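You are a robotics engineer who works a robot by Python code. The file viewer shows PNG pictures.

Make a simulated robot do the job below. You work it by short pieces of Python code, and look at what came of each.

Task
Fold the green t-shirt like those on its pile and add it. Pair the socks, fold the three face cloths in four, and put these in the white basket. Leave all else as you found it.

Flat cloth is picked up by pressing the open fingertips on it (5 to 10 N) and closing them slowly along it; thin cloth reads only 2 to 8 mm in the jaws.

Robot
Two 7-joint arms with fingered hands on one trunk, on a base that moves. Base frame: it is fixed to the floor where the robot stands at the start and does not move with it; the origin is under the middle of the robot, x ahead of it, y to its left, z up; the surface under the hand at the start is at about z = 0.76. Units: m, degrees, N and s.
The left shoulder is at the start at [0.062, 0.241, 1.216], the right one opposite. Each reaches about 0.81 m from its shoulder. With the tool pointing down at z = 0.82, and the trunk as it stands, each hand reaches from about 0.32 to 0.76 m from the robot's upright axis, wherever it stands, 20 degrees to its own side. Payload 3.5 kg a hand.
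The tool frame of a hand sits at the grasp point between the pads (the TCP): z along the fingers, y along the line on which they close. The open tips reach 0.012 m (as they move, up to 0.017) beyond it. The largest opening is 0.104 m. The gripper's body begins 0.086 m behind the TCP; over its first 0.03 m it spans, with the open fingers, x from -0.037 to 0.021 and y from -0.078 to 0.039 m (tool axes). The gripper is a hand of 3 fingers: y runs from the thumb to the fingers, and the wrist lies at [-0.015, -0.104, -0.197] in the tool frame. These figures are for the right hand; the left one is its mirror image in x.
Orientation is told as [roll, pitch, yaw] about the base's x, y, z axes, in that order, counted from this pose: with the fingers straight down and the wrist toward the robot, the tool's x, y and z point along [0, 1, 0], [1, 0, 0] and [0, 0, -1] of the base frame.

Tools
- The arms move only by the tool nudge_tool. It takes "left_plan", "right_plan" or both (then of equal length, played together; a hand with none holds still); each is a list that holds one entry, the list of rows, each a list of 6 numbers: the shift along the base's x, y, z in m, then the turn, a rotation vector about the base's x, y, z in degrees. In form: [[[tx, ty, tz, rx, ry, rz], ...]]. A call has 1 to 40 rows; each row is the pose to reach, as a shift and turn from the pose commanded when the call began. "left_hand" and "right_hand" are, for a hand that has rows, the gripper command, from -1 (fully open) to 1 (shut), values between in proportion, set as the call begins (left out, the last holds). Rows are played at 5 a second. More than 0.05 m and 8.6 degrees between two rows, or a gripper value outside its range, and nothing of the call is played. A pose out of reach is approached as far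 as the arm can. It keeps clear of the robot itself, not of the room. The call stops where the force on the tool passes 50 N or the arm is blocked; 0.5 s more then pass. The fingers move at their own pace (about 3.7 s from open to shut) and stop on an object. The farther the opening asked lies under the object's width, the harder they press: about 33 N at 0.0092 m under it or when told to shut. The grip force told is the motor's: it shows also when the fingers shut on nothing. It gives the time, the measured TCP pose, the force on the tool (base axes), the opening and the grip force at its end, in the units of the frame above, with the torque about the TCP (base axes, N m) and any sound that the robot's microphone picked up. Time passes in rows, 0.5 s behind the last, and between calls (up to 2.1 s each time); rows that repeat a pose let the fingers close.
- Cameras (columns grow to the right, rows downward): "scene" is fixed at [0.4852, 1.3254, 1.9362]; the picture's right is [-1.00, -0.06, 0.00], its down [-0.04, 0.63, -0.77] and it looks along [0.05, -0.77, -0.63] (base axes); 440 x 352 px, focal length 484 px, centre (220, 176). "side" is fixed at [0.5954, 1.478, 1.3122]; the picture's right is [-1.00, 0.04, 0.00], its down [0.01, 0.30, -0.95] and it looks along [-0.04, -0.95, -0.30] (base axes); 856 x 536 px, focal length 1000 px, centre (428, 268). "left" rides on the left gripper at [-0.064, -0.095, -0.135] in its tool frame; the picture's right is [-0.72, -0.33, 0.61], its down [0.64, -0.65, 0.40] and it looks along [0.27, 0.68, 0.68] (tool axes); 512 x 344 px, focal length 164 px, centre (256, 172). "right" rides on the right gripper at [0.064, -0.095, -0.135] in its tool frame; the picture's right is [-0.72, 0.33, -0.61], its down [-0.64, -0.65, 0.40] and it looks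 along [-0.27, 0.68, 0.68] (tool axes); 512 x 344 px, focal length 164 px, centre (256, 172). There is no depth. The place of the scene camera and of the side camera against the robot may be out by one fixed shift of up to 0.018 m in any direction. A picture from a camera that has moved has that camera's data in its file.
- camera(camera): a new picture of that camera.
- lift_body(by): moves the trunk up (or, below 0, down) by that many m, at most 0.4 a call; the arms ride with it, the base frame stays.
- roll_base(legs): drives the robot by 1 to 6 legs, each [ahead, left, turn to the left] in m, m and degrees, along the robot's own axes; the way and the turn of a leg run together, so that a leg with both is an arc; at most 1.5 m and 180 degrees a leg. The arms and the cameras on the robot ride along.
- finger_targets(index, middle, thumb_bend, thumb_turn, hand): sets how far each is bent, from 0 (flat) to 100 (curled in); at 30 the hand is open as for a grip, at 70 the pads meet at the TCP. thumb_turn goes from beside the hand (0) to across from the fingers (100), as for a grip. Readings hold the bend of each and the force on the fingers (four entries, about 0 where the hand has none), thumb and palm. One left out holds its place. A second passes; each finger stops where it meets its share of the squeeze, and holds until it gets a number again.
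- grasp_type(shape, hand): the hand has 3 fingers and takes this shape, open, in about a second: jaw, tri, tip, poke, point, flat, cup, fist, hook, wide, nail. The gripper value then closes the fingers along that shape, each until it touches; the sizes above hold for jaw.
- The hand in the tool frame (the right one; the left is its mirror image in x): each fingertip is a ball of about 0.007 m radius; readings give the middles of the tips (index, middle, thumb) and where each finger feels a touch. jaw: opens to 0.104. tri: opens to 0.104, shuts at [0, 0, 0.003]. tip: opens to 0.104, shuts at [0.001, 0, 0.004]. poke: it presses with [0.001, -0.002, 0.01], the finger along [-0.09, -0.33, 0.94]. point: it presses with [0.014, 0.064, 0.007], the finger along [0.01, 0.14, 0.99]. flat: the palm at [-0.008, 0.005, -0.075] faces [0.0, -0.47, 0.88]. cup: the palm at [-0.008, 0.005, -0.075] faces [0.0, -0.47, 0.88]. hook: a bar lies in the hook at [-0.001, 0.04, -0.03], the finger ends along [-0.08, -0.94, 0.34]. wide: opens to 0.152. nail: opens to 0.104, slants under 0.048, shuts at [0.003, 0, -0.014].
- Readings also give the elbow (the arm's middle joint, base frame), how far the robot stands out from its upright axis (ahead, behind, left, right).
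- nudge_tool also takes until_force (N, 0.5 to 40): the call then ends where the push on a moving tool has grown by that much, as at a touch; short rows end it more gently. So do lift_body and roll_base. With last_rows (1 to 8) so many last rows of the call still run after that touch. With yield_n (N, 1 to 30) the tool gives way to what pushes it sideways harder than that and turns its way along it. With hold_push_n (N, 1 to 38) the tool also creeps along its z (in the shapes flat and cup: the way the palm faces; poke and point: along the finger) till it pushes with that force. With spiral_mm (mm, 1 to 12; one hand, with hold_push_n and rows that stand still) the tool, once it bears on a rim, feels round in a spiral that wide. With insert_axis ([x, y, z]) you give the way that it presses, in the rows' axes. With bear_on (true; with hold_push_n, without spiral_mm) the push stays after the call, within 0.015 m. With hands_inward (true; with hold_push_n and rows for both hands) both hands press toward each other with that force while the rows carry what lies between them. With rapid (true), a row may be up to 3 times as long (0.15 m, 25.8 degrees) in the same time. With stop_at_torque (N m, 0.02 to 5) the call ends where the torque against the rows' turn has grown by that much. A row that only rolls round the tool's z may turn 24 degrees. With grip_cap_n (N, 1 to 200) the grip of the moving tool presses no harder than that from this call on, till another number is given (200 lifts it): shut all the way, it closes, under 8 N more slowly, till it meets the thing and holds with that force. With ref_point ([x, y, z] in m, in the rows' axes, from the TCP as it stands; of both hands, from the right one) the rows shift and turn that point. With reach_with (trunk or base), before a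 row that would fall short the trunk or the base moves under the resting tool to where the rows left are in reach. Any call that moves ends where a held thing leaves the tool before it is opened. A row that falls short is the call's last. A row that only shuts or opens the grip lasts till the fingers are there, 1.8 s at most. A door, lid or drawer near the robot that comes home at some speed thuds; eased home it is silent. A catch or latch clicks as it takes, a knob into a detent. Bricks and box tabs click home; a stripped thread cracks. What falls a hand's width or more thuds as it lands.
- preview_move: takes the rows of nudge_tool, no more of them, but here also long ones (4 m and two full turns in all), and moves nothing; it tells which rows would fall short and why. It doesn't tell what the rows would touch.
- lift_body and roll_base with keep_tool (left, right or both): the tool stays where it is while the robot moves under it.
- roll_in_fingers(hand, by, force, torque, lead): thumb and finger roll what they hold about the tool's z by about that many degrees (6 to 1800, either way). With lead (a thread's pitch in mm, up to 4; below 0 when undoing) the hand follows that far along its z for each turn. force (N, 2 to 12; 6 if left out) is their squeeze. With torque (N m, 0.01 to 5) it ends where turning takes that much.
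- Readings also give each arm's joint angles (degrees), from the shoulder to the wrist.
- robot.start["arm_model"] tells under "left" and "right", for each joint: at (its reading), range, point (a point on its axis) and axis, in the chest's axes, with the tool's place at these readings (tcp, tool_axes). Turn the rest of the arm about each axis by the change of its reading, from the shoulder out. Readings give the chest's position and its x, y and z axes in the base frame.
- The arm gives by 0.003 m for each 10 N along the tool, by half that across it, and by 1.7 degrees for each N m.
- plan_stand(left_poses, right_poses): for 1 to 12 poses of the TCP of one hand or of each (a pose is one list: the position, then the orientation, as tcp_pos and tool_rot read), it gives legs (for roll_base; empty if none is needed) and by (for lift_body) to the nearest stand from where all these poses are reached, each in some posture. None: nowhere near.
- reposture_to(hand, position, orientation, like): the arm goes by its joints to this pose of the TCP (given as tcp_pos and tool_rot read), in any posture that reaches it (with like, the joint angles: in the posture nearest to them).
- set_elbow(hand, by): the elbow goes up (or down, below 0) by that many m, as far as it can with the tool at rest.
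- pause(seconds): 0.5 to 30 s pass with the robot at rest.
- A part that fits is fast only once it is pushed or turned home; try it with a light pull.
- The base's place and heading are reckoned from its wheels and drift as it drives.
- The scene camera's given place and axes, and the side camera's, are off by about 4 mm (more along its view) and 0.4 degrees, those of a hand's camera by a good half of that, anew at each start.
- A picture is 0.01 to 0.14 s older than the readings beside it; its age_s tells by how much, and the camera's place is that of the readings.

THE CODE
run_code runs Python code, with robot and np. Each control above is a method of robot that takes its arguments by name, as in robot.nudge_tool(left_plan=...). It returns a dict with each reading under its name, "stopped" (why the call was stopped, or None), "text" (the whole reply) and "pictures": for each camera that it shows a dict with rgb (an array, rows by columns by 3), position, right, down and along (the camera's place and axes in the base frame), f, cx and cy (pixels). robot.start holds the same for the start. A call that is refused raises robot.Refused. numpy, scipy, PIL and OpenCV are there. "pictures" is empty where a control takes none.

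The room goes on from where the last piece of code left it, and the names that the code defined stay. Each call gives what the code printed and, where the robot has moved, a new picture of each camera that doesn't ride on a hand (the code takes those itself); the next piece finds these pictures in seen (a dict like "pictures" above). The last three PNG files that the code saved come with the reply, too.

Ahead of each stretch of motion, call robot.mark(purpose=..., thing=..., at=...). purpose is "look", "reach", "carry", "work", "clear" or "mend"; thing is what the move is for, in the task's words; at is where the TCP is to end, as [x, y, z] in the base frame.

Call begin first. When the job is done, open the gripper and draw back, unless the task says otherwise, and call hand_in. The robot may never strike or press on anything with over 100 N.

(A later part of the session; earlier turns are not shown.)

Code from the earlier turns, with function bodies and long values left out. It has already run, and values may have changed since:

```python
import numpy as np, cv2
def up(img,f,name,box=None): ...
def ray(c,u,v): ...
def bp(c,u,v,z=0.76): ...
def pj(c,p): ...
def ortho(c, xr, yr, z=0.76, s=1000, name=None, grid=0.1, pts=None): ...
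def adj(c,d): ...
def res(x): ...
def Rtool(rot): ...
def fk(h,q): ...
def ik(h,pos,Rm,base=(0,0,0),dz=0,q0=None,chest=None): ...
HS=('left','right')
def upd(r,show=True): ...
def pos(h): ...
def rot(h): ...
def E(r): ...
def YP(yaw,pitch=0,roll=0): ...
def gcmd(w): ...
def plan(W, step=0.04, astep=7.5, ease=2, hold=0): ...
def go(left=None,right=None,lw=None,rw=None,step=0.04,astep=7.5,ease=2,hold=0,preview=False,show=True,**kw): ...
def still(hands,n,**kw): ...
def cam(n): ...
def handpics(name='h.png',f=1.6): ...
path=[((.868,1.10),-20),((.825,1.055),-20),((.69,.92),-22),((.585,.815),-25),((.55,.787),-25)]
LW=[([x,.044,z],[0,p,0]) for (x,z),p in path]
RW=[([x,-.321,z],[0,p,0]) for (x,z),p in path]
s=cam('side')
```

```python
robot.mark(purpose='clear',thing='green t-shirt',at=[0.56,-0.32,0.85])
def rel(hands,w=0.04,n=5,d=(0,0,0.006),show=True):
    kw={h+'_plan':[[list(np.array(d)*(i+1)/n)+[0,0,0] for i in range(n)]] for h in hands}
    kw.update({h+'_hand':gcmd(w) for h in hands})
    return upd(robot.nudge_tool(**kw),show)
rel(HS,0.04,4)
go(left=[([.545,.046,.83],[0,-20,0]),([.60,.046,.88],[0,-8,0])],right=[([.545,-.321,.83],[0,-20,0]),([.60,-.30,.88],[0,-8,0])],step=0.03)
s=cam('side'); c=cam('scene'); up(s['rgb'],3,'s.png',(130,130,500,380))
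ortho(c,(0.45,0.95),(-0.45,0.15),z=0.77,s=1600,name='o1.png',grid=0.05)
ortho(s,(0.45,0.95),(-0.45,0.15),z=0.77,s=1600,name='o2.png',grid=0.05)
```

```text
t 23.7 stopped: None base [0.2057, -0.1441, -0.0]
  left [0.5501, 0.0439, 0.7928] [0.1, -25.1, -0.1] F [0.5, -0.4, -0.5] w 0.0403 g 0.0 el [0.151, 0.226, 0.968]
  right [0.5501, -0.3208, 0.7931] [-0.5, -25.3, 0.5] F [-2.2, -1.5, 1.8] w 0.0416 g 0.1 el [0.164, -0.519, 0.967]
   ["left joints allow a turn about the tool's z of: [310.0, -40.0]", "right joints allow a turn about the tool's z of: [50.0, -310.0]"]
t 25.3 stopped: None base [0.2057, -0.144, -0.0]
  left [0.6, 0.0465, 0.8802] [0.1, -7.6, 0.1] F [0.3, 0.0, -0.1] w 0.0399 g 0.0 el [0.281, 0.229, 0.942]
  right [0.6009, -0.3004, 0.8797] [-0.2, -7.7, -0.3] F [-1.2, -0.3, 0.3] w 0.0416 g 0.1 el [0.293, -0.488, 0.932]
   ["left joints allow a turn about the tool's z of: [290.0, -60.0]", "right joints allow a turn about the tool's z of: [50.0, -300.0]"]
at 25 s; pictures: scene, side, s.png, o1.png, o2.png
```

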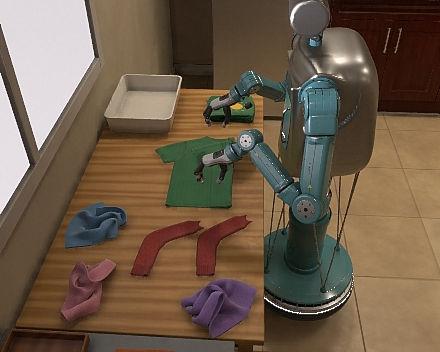

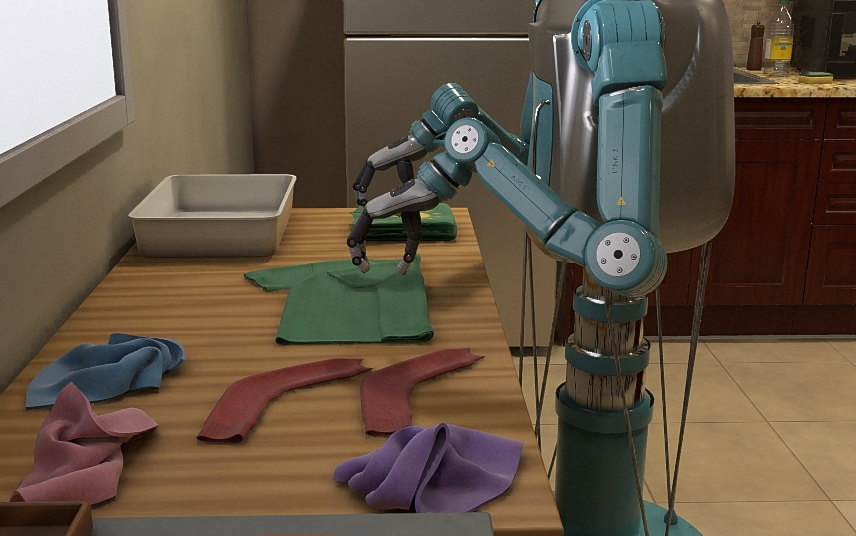

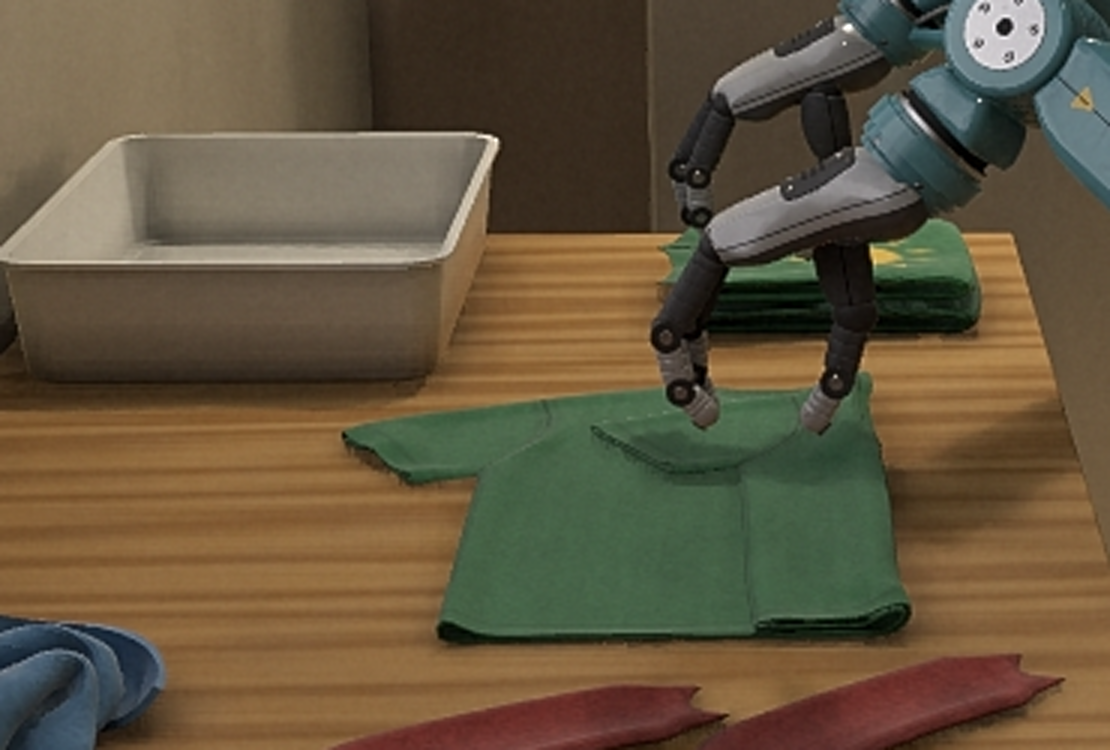

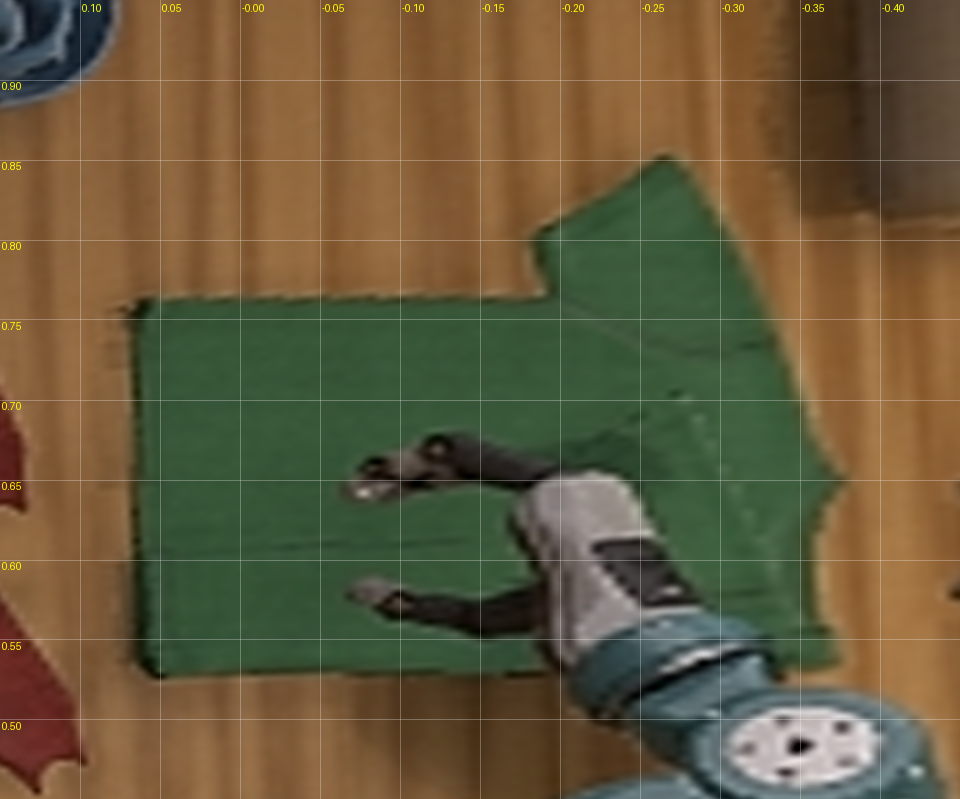

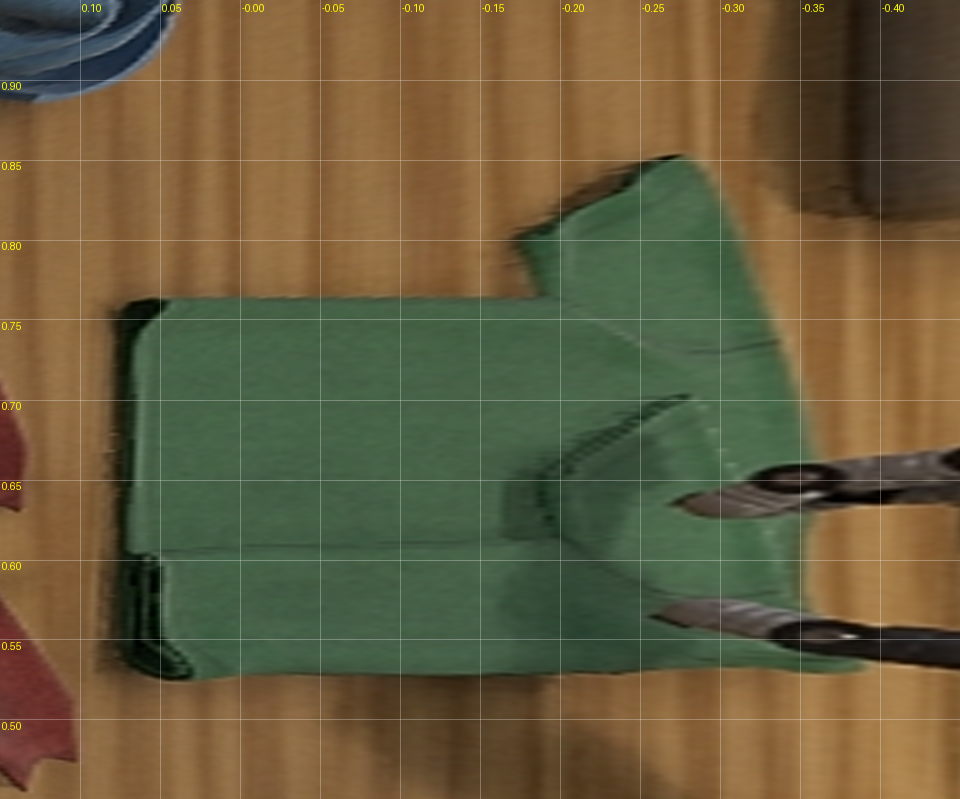

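```python
def pinch(hands,w,shift=None,F=7):
    # tips already on the cloth: press, close; shift = hand -> xy shift while closing
    n=int(np.ceil(w/0.028/0.2))+2
    kw={}
    for h in hands:
        d=np.zeros(3) if shift is None else np.array(shift[h],float)
        kw[h+'_plan']=[[list(d*min(1,(i+1)/(n-2)))+[0,0,0] for i in range(n if shift is not None else 2)]]
        kw[h+'_hand']=1
    return upd(robot.nudge_tool(hold_push_n=F,**kw))
def touch(hands,z=0.768,F=4):
    return go(**{h:[(np.r_[pos(h)[:2],z],None)] for h in hands},step=0.005,ease=0,until_force=F)
robot.mark(purpose='reach',thing='green t-shirt',at=[0.81,-0.262,0.773])
go(left=[([.72,.043,.84],[0,0,0]),([.752,.042,.787],[0,0,0])],right=[([.77,-.268,.84],[0,0,0]),([.808,-.262,.787],[0,0,0])],lw=0.035,rw=0.036)
touch(HS)
pinch(HS,0.036,{h:(-0.012,0,0) for h in HS})
a,b=handpics()
s=cam('side'); up(s['rgb'],3,'s.png',(130,130,500,380))
```

```text
t 27.5 stopped: None base [0.2057, -0.1441, -0.0]
  left [0.7521, 0.0416, 0.7864] [0.0, -0.2, 0.0] F [0.7, -0.3, -0.2] w 0.035 g 0.1 el [0.395, 0.173, 0.949]
  right [0.8072, -0.2619, 0.7871] [0.4, -0.1, 0.0] F [-0.3, 0.1, 0.3] w 0.035 g 0.0 el [0.459, -0.416, 0.98]
   ["left joints allow a turn about the tool's z of: [110.0, -110.0]", "right joints allow a turn about the tool's z of: [70.0, -80.0]"]
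t 29.0 stopped: stopped in row 4 (left hand): the force on the tool changed by as much as was asked; the commanded pose now lies on the row's line, as far along as the tool got base [0.2057, -0.1441, -0.0]
  left [0.7523, 0.0416, 0.7736] [0.0, -0.2, 0.0] F [0.4, -0.8, 1.3] w 0.0357 g 0.1 el [0.393, 0.171, 0.947]
  right [0.8078, -0.2619, 0.7734] [0.4, -0.2, 0.0] F [-0.5, -0.1, 1.6] w 0.0357 g 0.0 el [0.457, -0.413, 0.978]
   ["left joints allow a turn about the tool's z of: [100.0, -110.0]", "right joints allow a turn about the tool's z of: [60.0, -70.0]", "stopped in row 4 (left hand): the force on the tool changed by as much as was asked; the commanded pose now lies on the row's line, as far along as the tool got"]
t 31.3 stopped: None base [0.2057, -0.144, -0.0]
  left [0.7401, 0.0416, 0.7726] [-0.1, -0.4, 0.1] F [0.4, -1.0, 4.3] w 0.0 g 33.1 el [0.382, 0.175, 0.944]
  right [0.7963, -0.2608, 0.7731] [0.5, -0.3, 0.0] F [0.5, 0.3, 5.8] w 0.0 g 33.2 el [0.449, -0.417, 0.972]
   ["left joints allow a turn about the tool's z of: [110.0, -110.0]", "right joints allow a turn about the tool's z of: [70.0, -80.0]"]
at 31 s; pictures: scene, side, h.png, s.png
```

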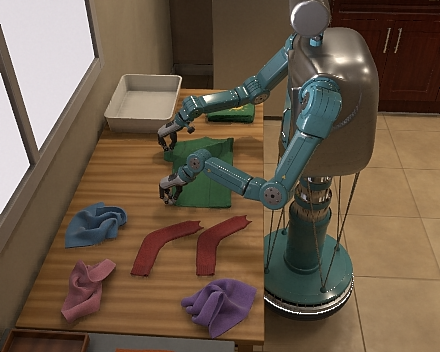

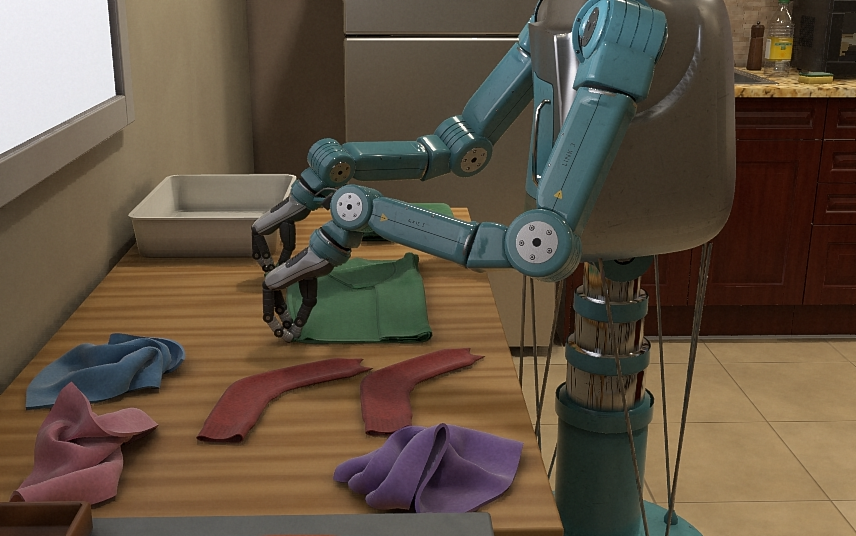

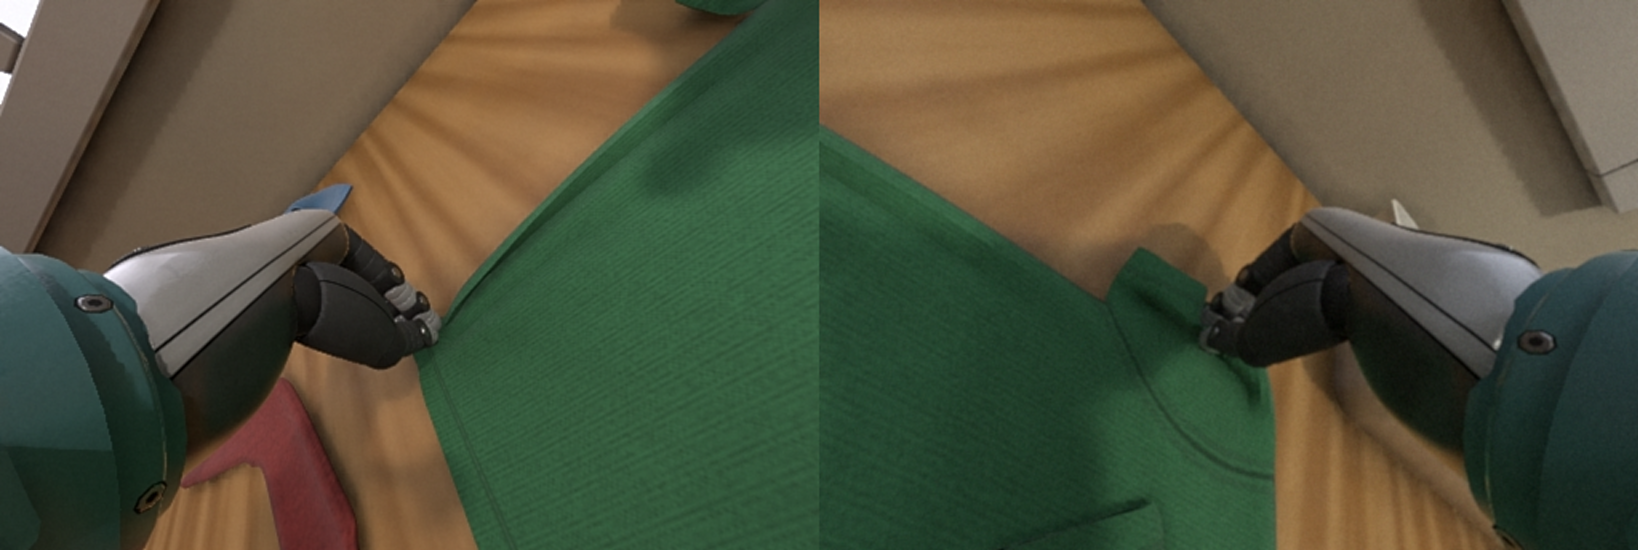

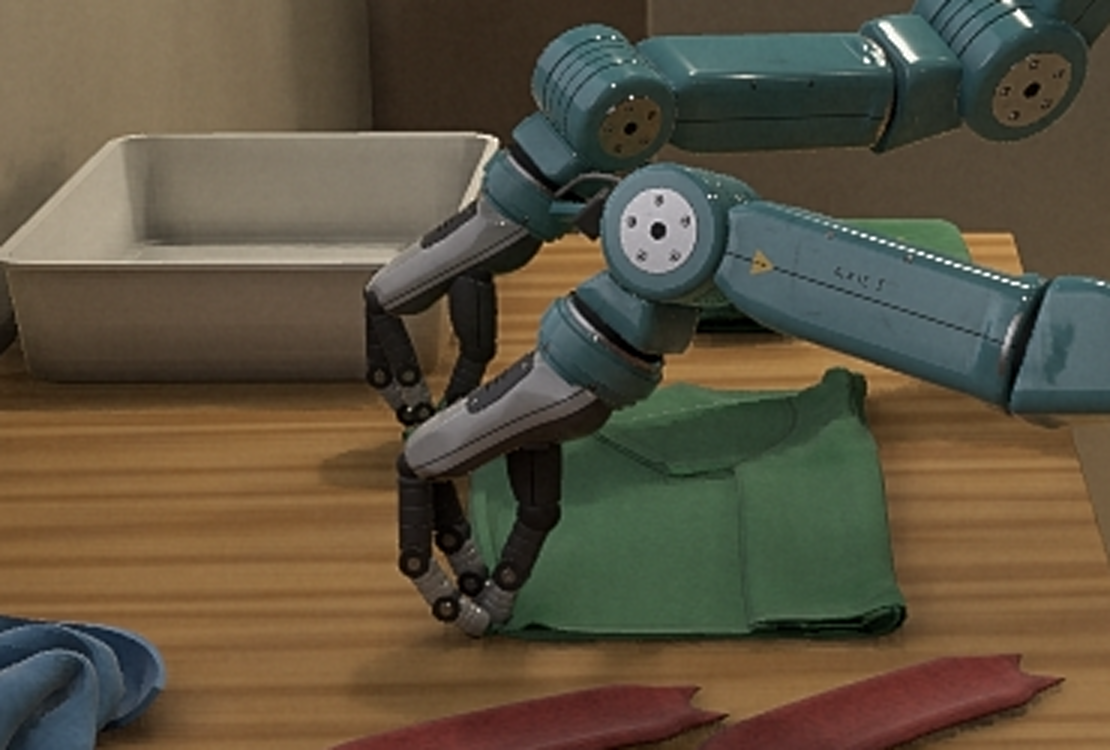

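```python
robot.mark(purpose='work',thing='green t-shirt',at=[0.60,-0.261,0.795])
go(left=[([.728,.043,.80],[0,0,0]),([.695,.043,.818],[0,-8,0]),([.668,.043,.808],[0,-18,0]),([.655,.043,.792],[0,-22,0])],
   right=[([.768,-.261,.835],[0,0,0]),([.695,-.261,.868],[0,-8,0]),([.628,-.261,.835],[0,-18,0]),([.598,-.261,.797],[0,-22,0])],step=0.02)
a,b=handpics()
s=cam('side'); c=cam('scene'); up(s['rgb'],4,'s.png',(230,200,500,380))
ortho(c,(0.45,0.85),(-0.45,0.15),z=0.775,s=1600,name='o1.png',grid=0.05)
```

```text
t 35.1 stopped: None base [0.2057, -0.1441, -0.0]
  left [0.6549, 0.0427, 0.7893] [-0.1, -21.9, 0.0] F [0.9, -0.3, 0.0] w 0.0 g 32.9 el [0.241, 0.197, 0.931]
  right [0.5969, -0.2619, 0.7926] [-0.2, -21.7, 0.1] F [-1.9, -0.8, 2.4] w 0.0 g 33.1 el [0.257, -0.499, 0.937]
   ["left joints allow a turn about the tool's z of: [300.0, -30.0]", "right joints allow a turn about the tool's z of: [50.0, -320.0]"]
at 36 s; pictures: scene, side, h.png, s.png, o1.png
```

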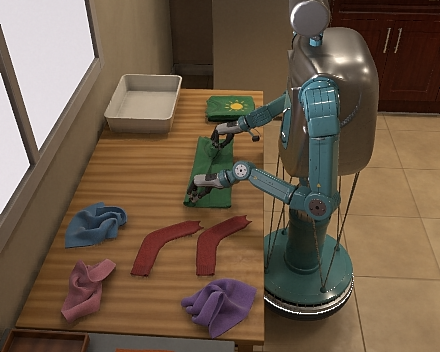

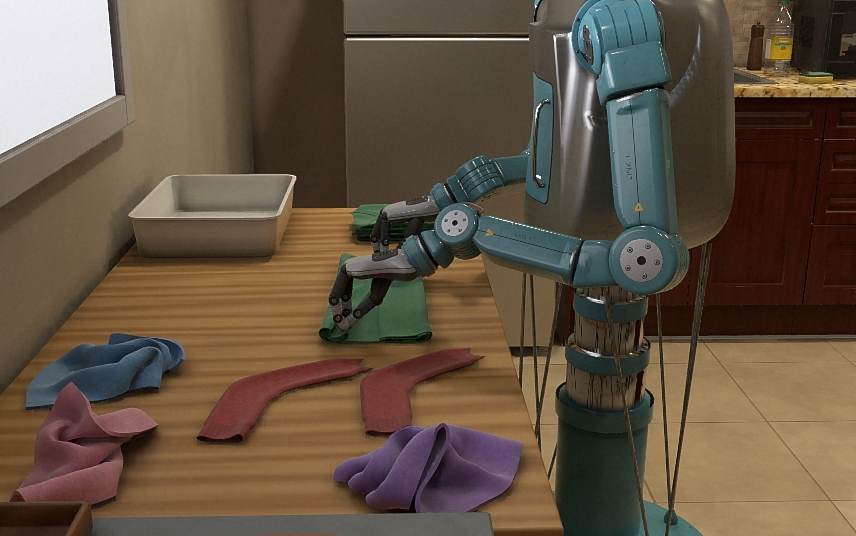

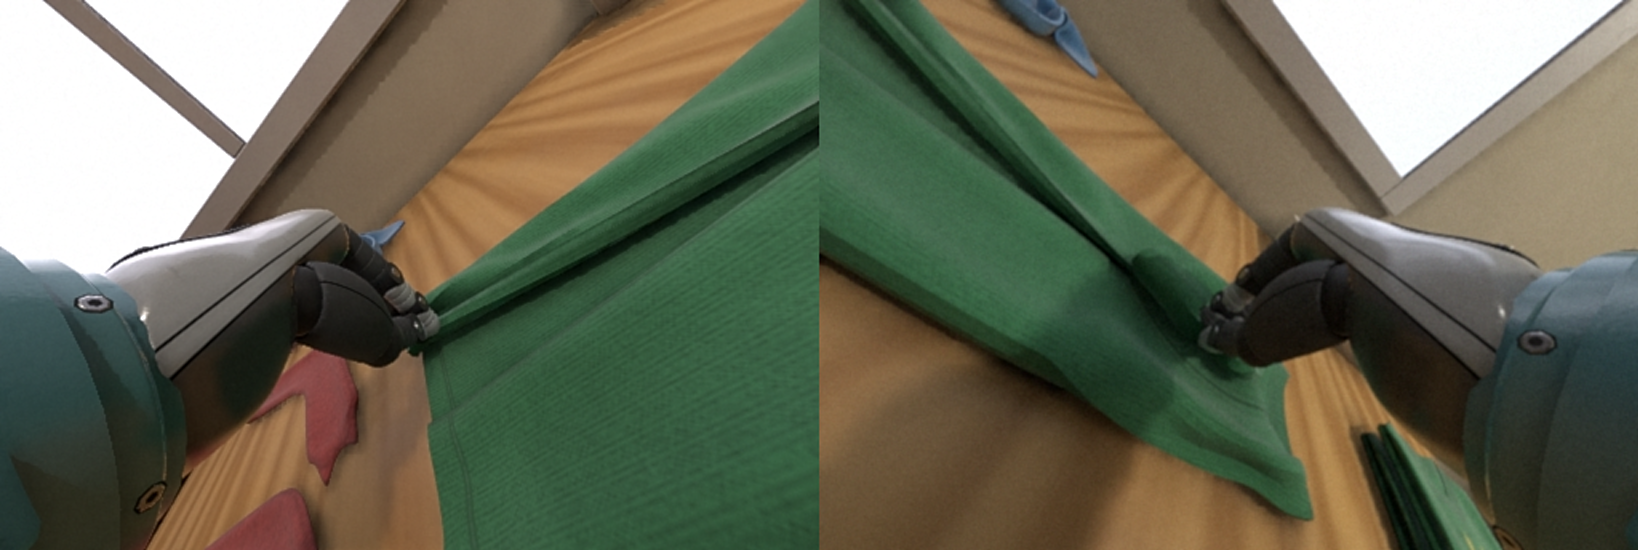

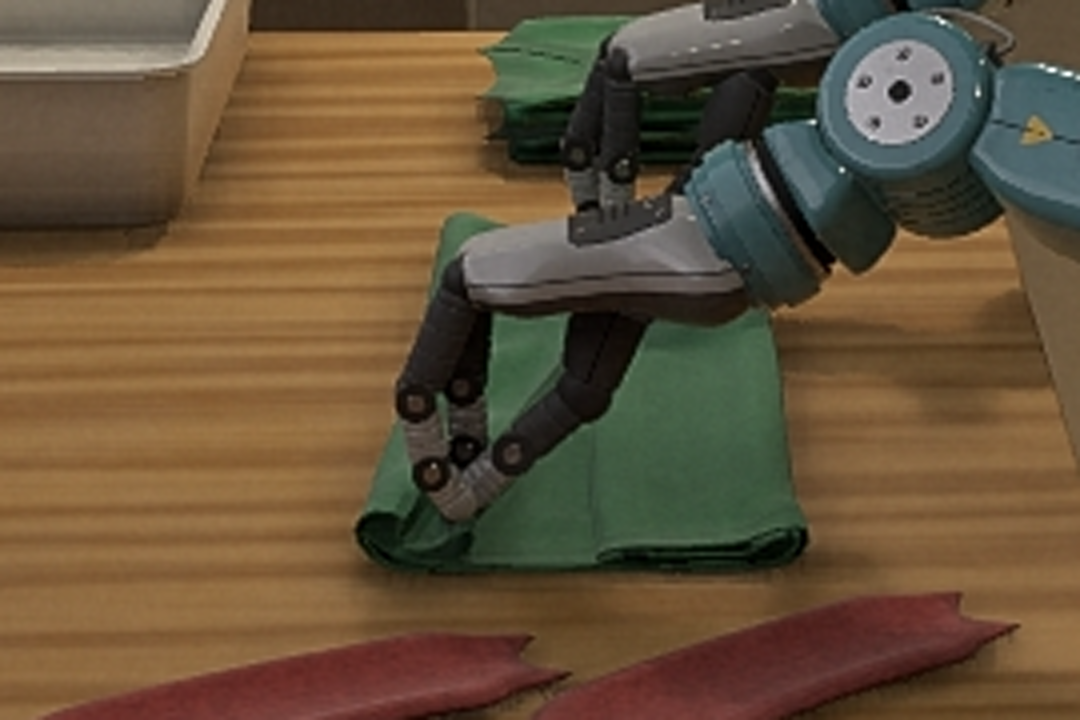

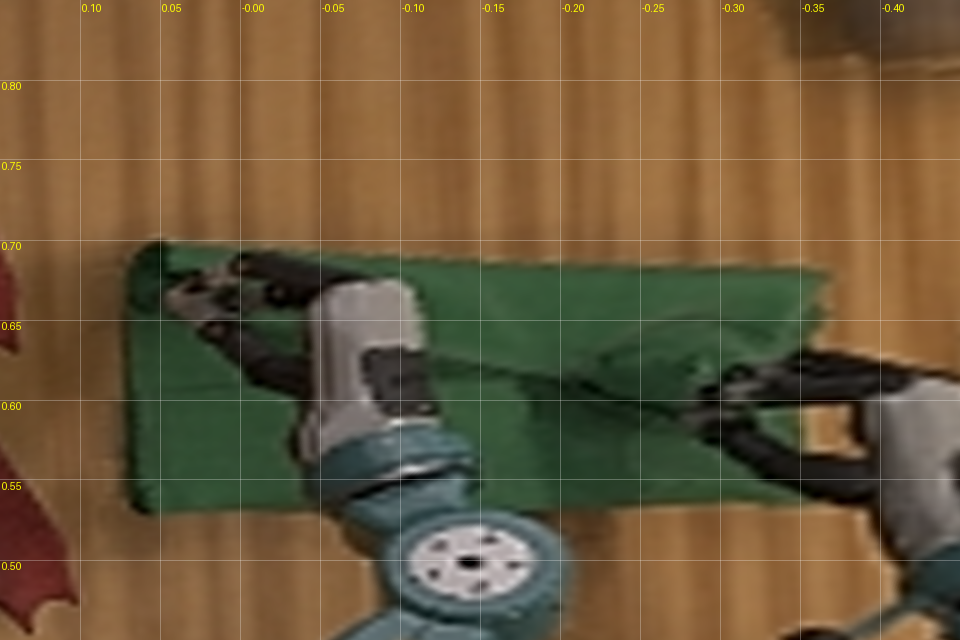

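```python
go(left=[([.653,.043,.789],None)],right=[([.62,-.262,.794],None)],step=0.01,ease=0)
robot.mark(purpose='clear',thing='green t-shirt',at=[0.60,-0.28,0.87])
rel(HS,0.035,4,d=(-0.004,0,0.010))
go(left=[([.635,.045,.835],[0,-18,0]),([.60,.06,.89],[0,-10,0])],right=[([.60,-.265,.84],[0,-18,0]),([.58,-.33,.89],[0,-10,0])],step=0.03)
a,b=handpics()
s=cam('side'); c=cam('scene'); up(s['rgb'],4,'s.png',(230,200,500,380))
ortho(c,(0.45,0.85),(-0.45,0.15),z=0.775,s=1600,name='o1.png',grid=0.05)
```

```text
t 36.6 stopped: None base [0.2057, -0.1441, -0.0]
  left [0.6534, 0.0436, 0.7897] [-0.1, -21.8, 0.0] F [0.7, -0.5, 0.4] w 0.0 g 32.7 el [0.24, 0.197, 0.931]
  right [0.6201, -0.2625, 0.7944] [-0.1, -21.7, 0.1] F [-3.0, -0.8, 2.2] w 0.0 g 32.6 el [0.274, -0.495, 0.934]
   ["left joints allow a turn about the tool's z of: [300.0, -30.0]", "right joints allow a turn about the tool's z of: [50.0, -310.0]"]
t 37.7 stopped: None base [0.2057, -0.1441, -0.0]
  left [0.6495, 0.0435, 0.7994] [0.0, -21.8, 0.0] F [0.4, 0.3, -0.2] w 0.0347 g 0.0 el [0.238, 0.2, 0.932]
  right [0.6166, -0.2624, 0.8044] [-0.2, -21.7, 0.1] F [-1.9, -1.5, 1.8] w 0.035 g 0.0 el [0.272, -0.496, 0.935]
   ["left joints allow a turn about the tool's z of: [300.0, -30.0]", "right joints allow a turn about the tool's z of: [50.0, -310.0]"]
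t 39.4 stopped: None base [0.2057, -0.144, -0.0]
  left [0.5993, 0.0596, 0.89] [0.1, -10.1, -0.2] F [0.7, -0.5, 0.0] w 0.0347 g 0.0 el [0.264, 0.23, 0.943]
  right [0.5809, -0.3188, 0.8853] [0.0, -10.8, 0.2] F [-1.1, -0.9, 0.9] w 0.035 g 0.0 el [0.285, -0.543, 0.959]
   ['right hand out of reach, approached as far as the arm can: row 6 (row 6: joint 4 at its end (1 is at the shoulder); short by 0.012 m and 1.0 degrees)', "left joints allow a turn about the tool's z of: [300.0, -60.0]", "right joints allow a turn about the tool's z of: [60.0, -310.0]"]
at 39 s; pictures: scene, side, h.png, s.png, o1.png
```

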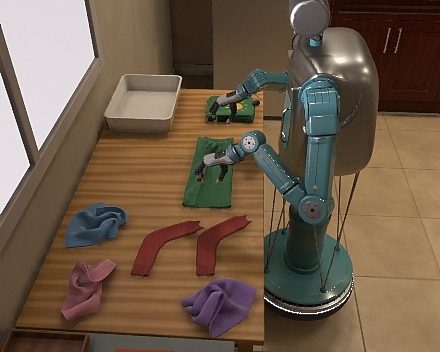

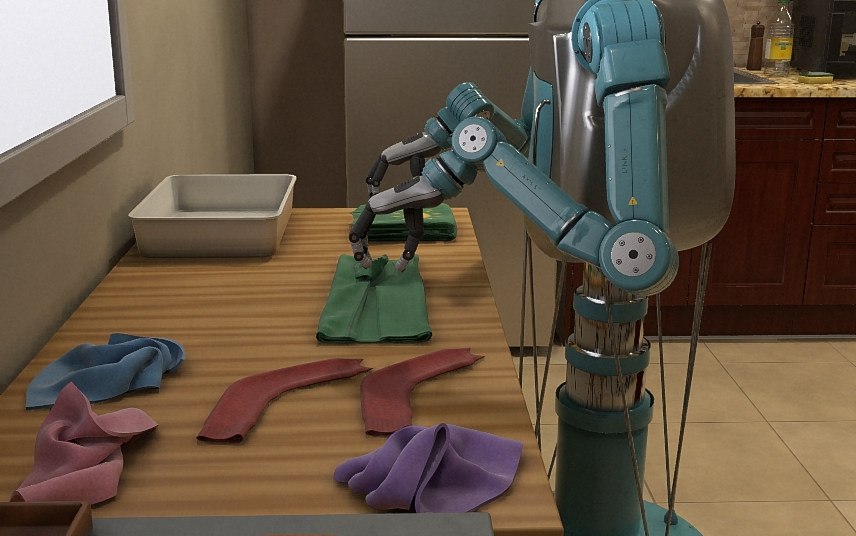

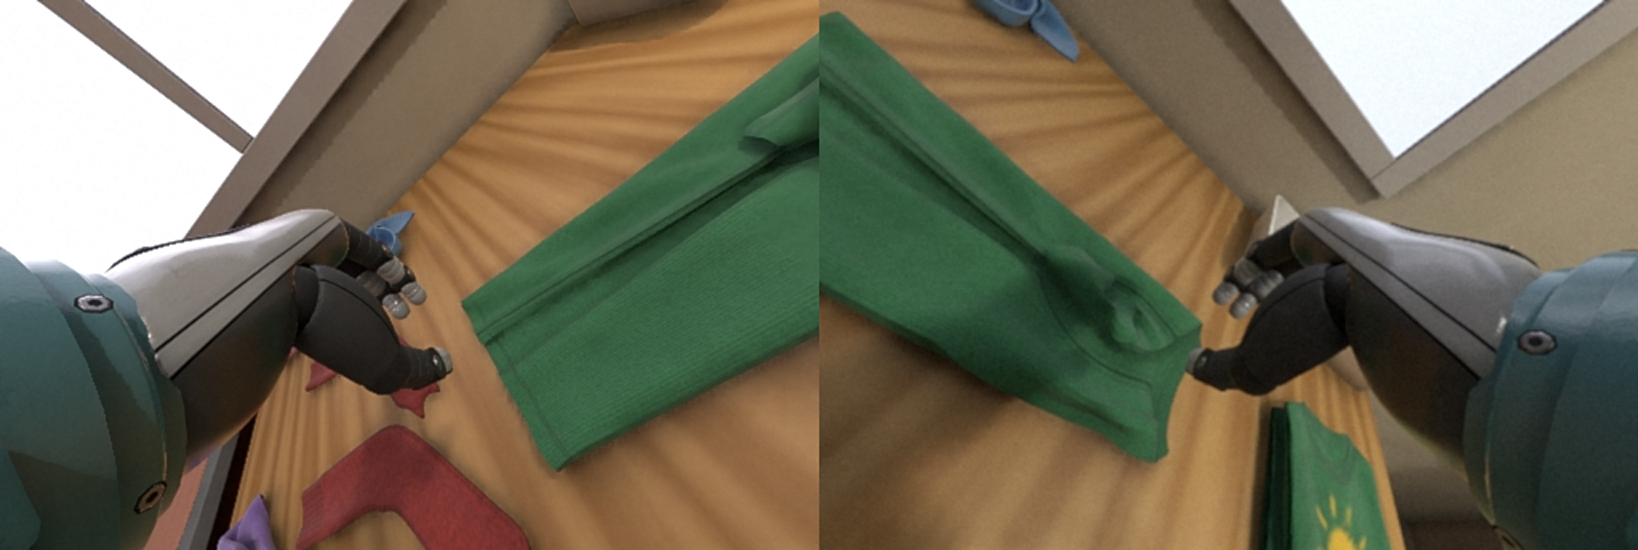

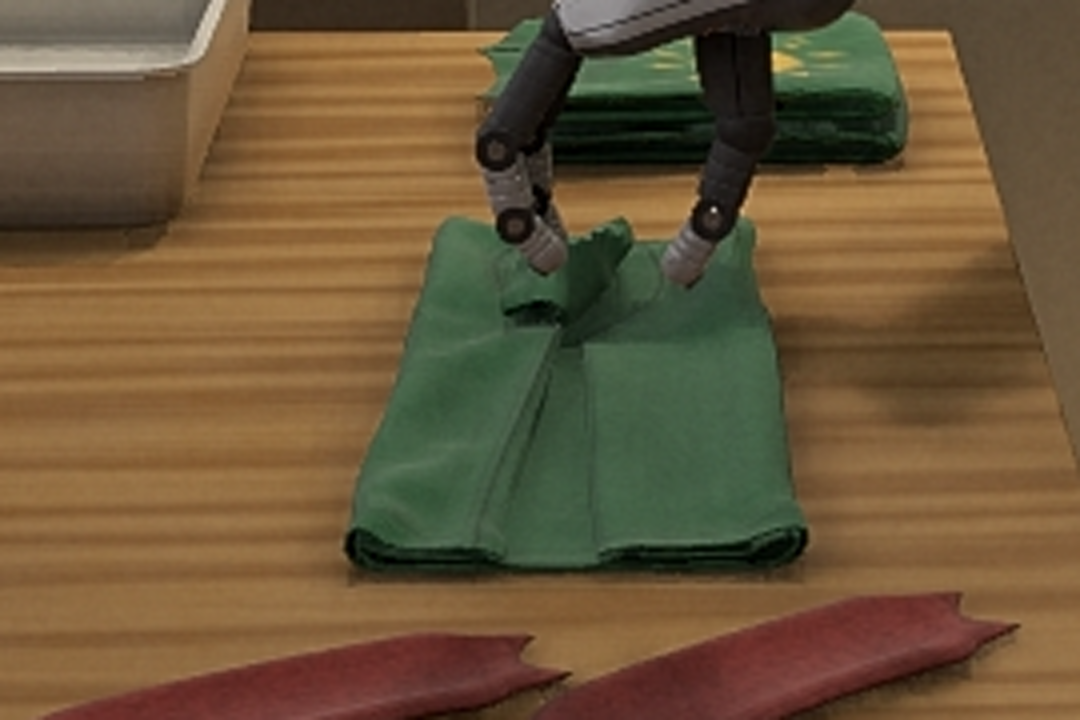

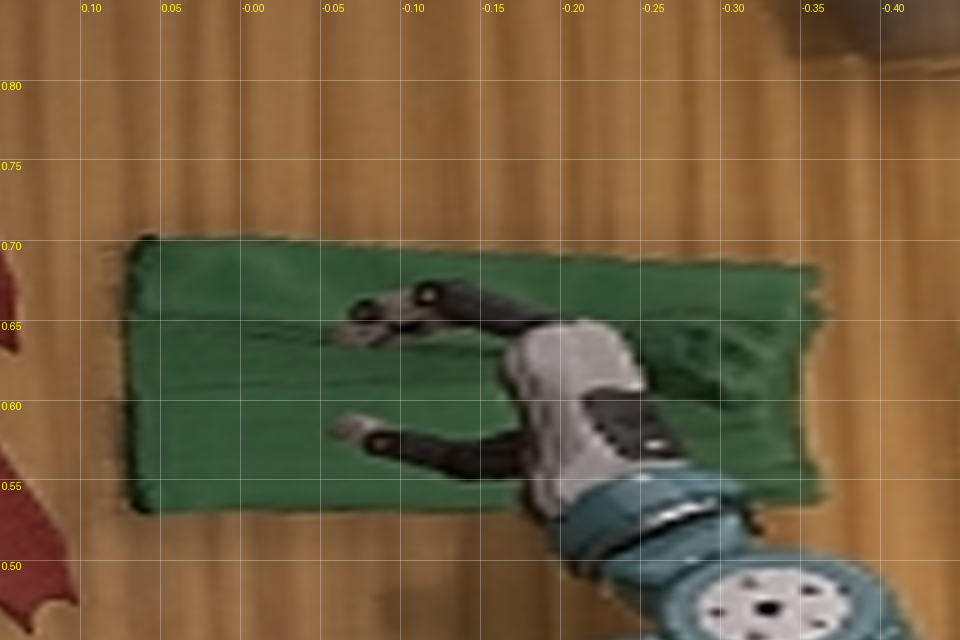

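```python
up(b['rgb'],6,'r.png',(100,120,280,310))
ortho(b,(0.48,0.75),(-0.42,-0.1),z=0.785,s=3000,name='o1.png',grid=0.05)
ortho(c,(0.48,0.75),(-0.42,-0.1),z=0.785,s=3000,name='o2.png',grid=0.05)
```

```text
at 39 s; pictures: r.png, o1.png, o2.png
```

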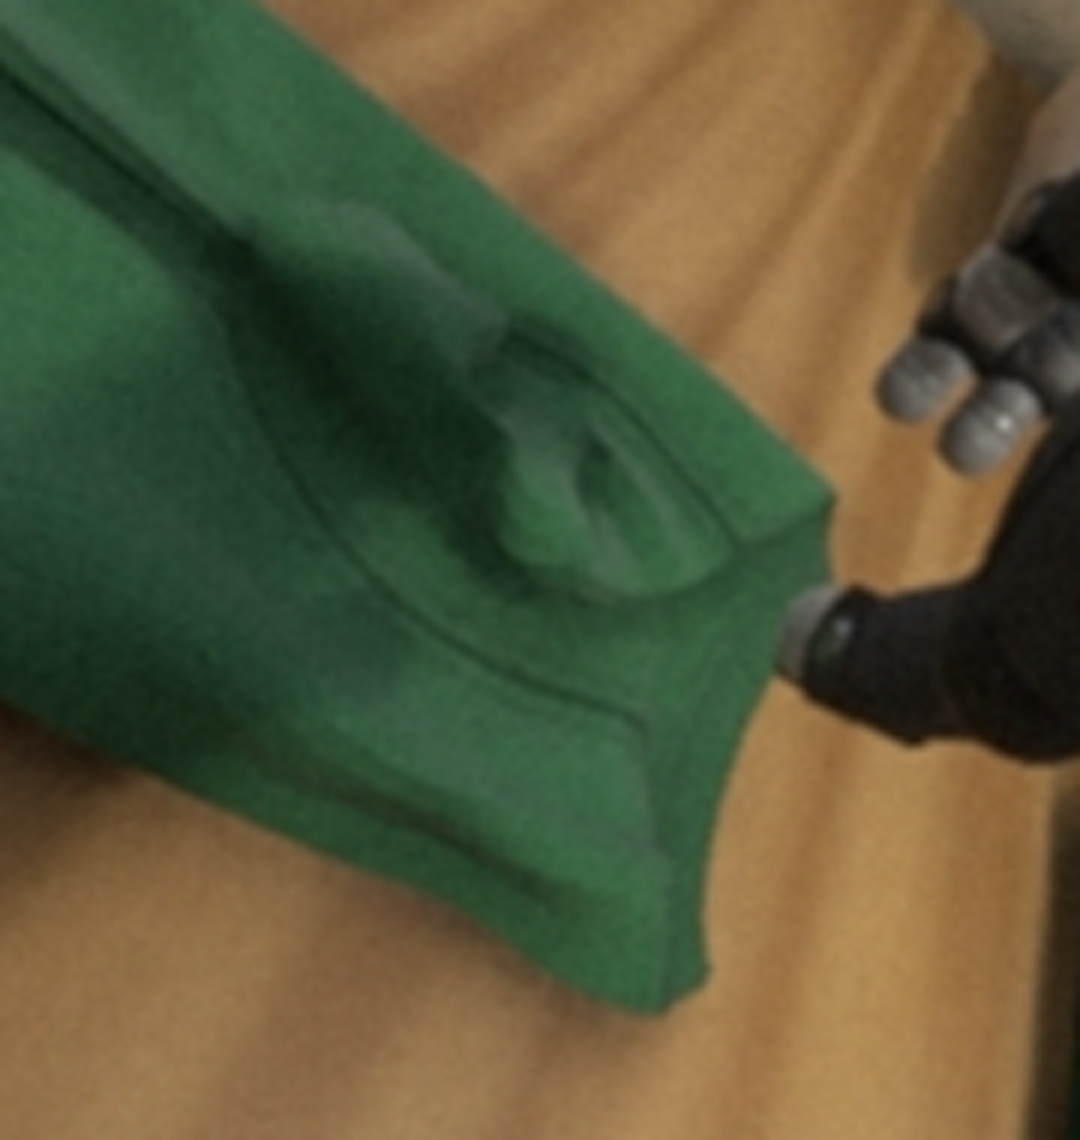

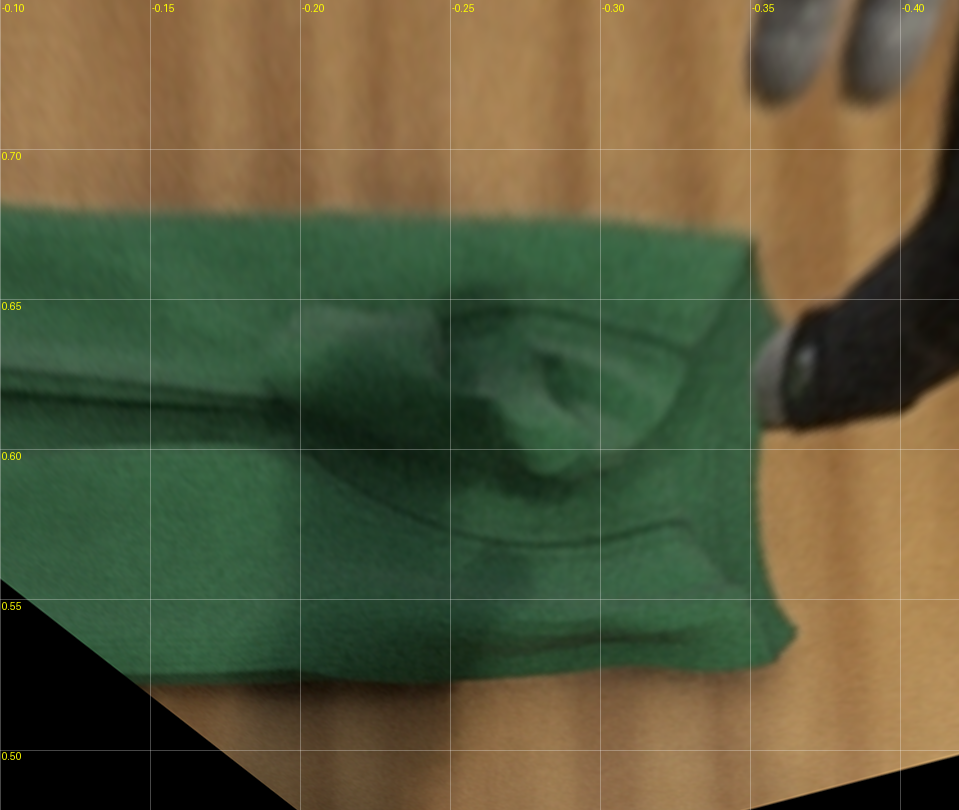

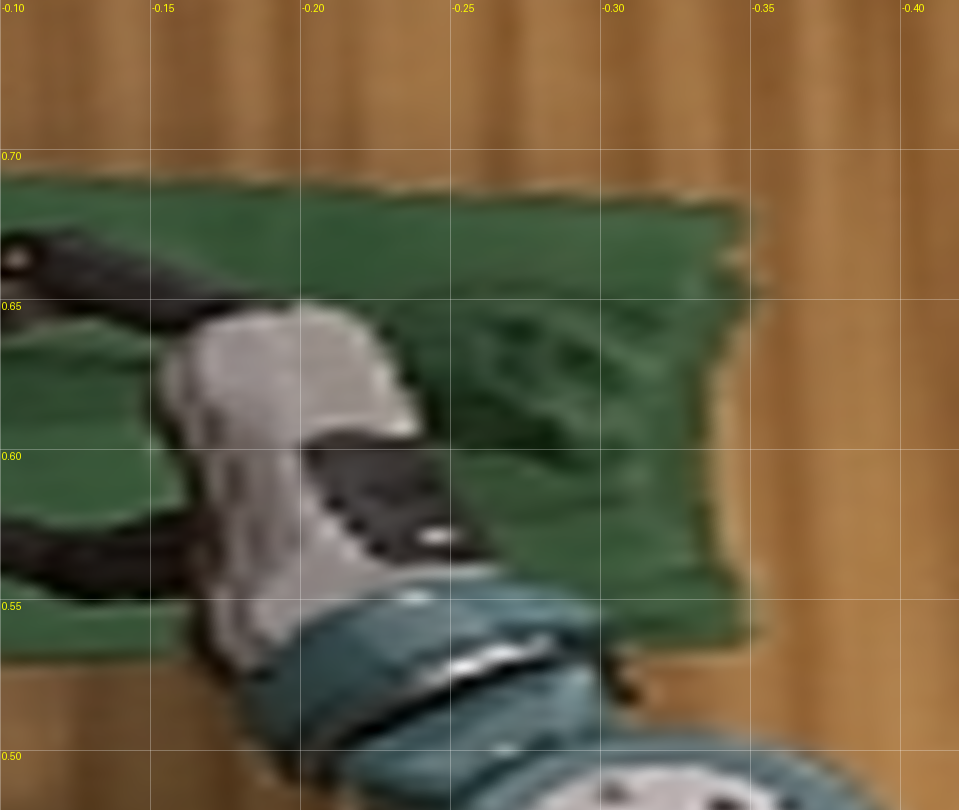

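```python
robot.mark(purpose='mend',thing='green t-shirt',at=[0.555,-0.25,0.793])
go(right=[([.65,-.27,.85],[0,-5,0]),([.671,-.248,.815],[0,0,0]),([.668,-.245,.796],[0,0,0]),([.64,-.245,.793],[0,0,0]),([.558,-.25,.790],[0,0,0]),([.55,-.27,.83],[0,0,0]),([.575,-.32,.86],[0,0,0])],rw=0.004,step=0.018)
a,b=handpics()
s=cam('side'); c=cam('scene'); up(s['rgb'],4,'s.png',(230,200,500,380))
ortho(b,(0.48,0.75),(-0.42,-0.1),z=0.78,s=3000,name='o1.png',grid=0.05)
```

```text
t 44.3 stopped: None base [0.2057, -0.1441, -0.0]
  left [0.5995, 0.0598, 0.8899] [0.1, -10.1, -0.1] F [0.8, -0.5, -0.1] w 0.0347 g 0.0 el [0.264, 0.23, 0.943]
  right [0.5755, -0.3197, 0.8603] [-0.1, 0.0, -0.4] F [-0.5, 0.2, -0.5] w 0.0042 g 0.1 el [0.303, -0.532, 0.954]
   ["right joints allow a turn about the tool's z of: [50.0, -270.0]"]
at 44 s; pictures: scene, side, h.png, s.png, o1.png
```

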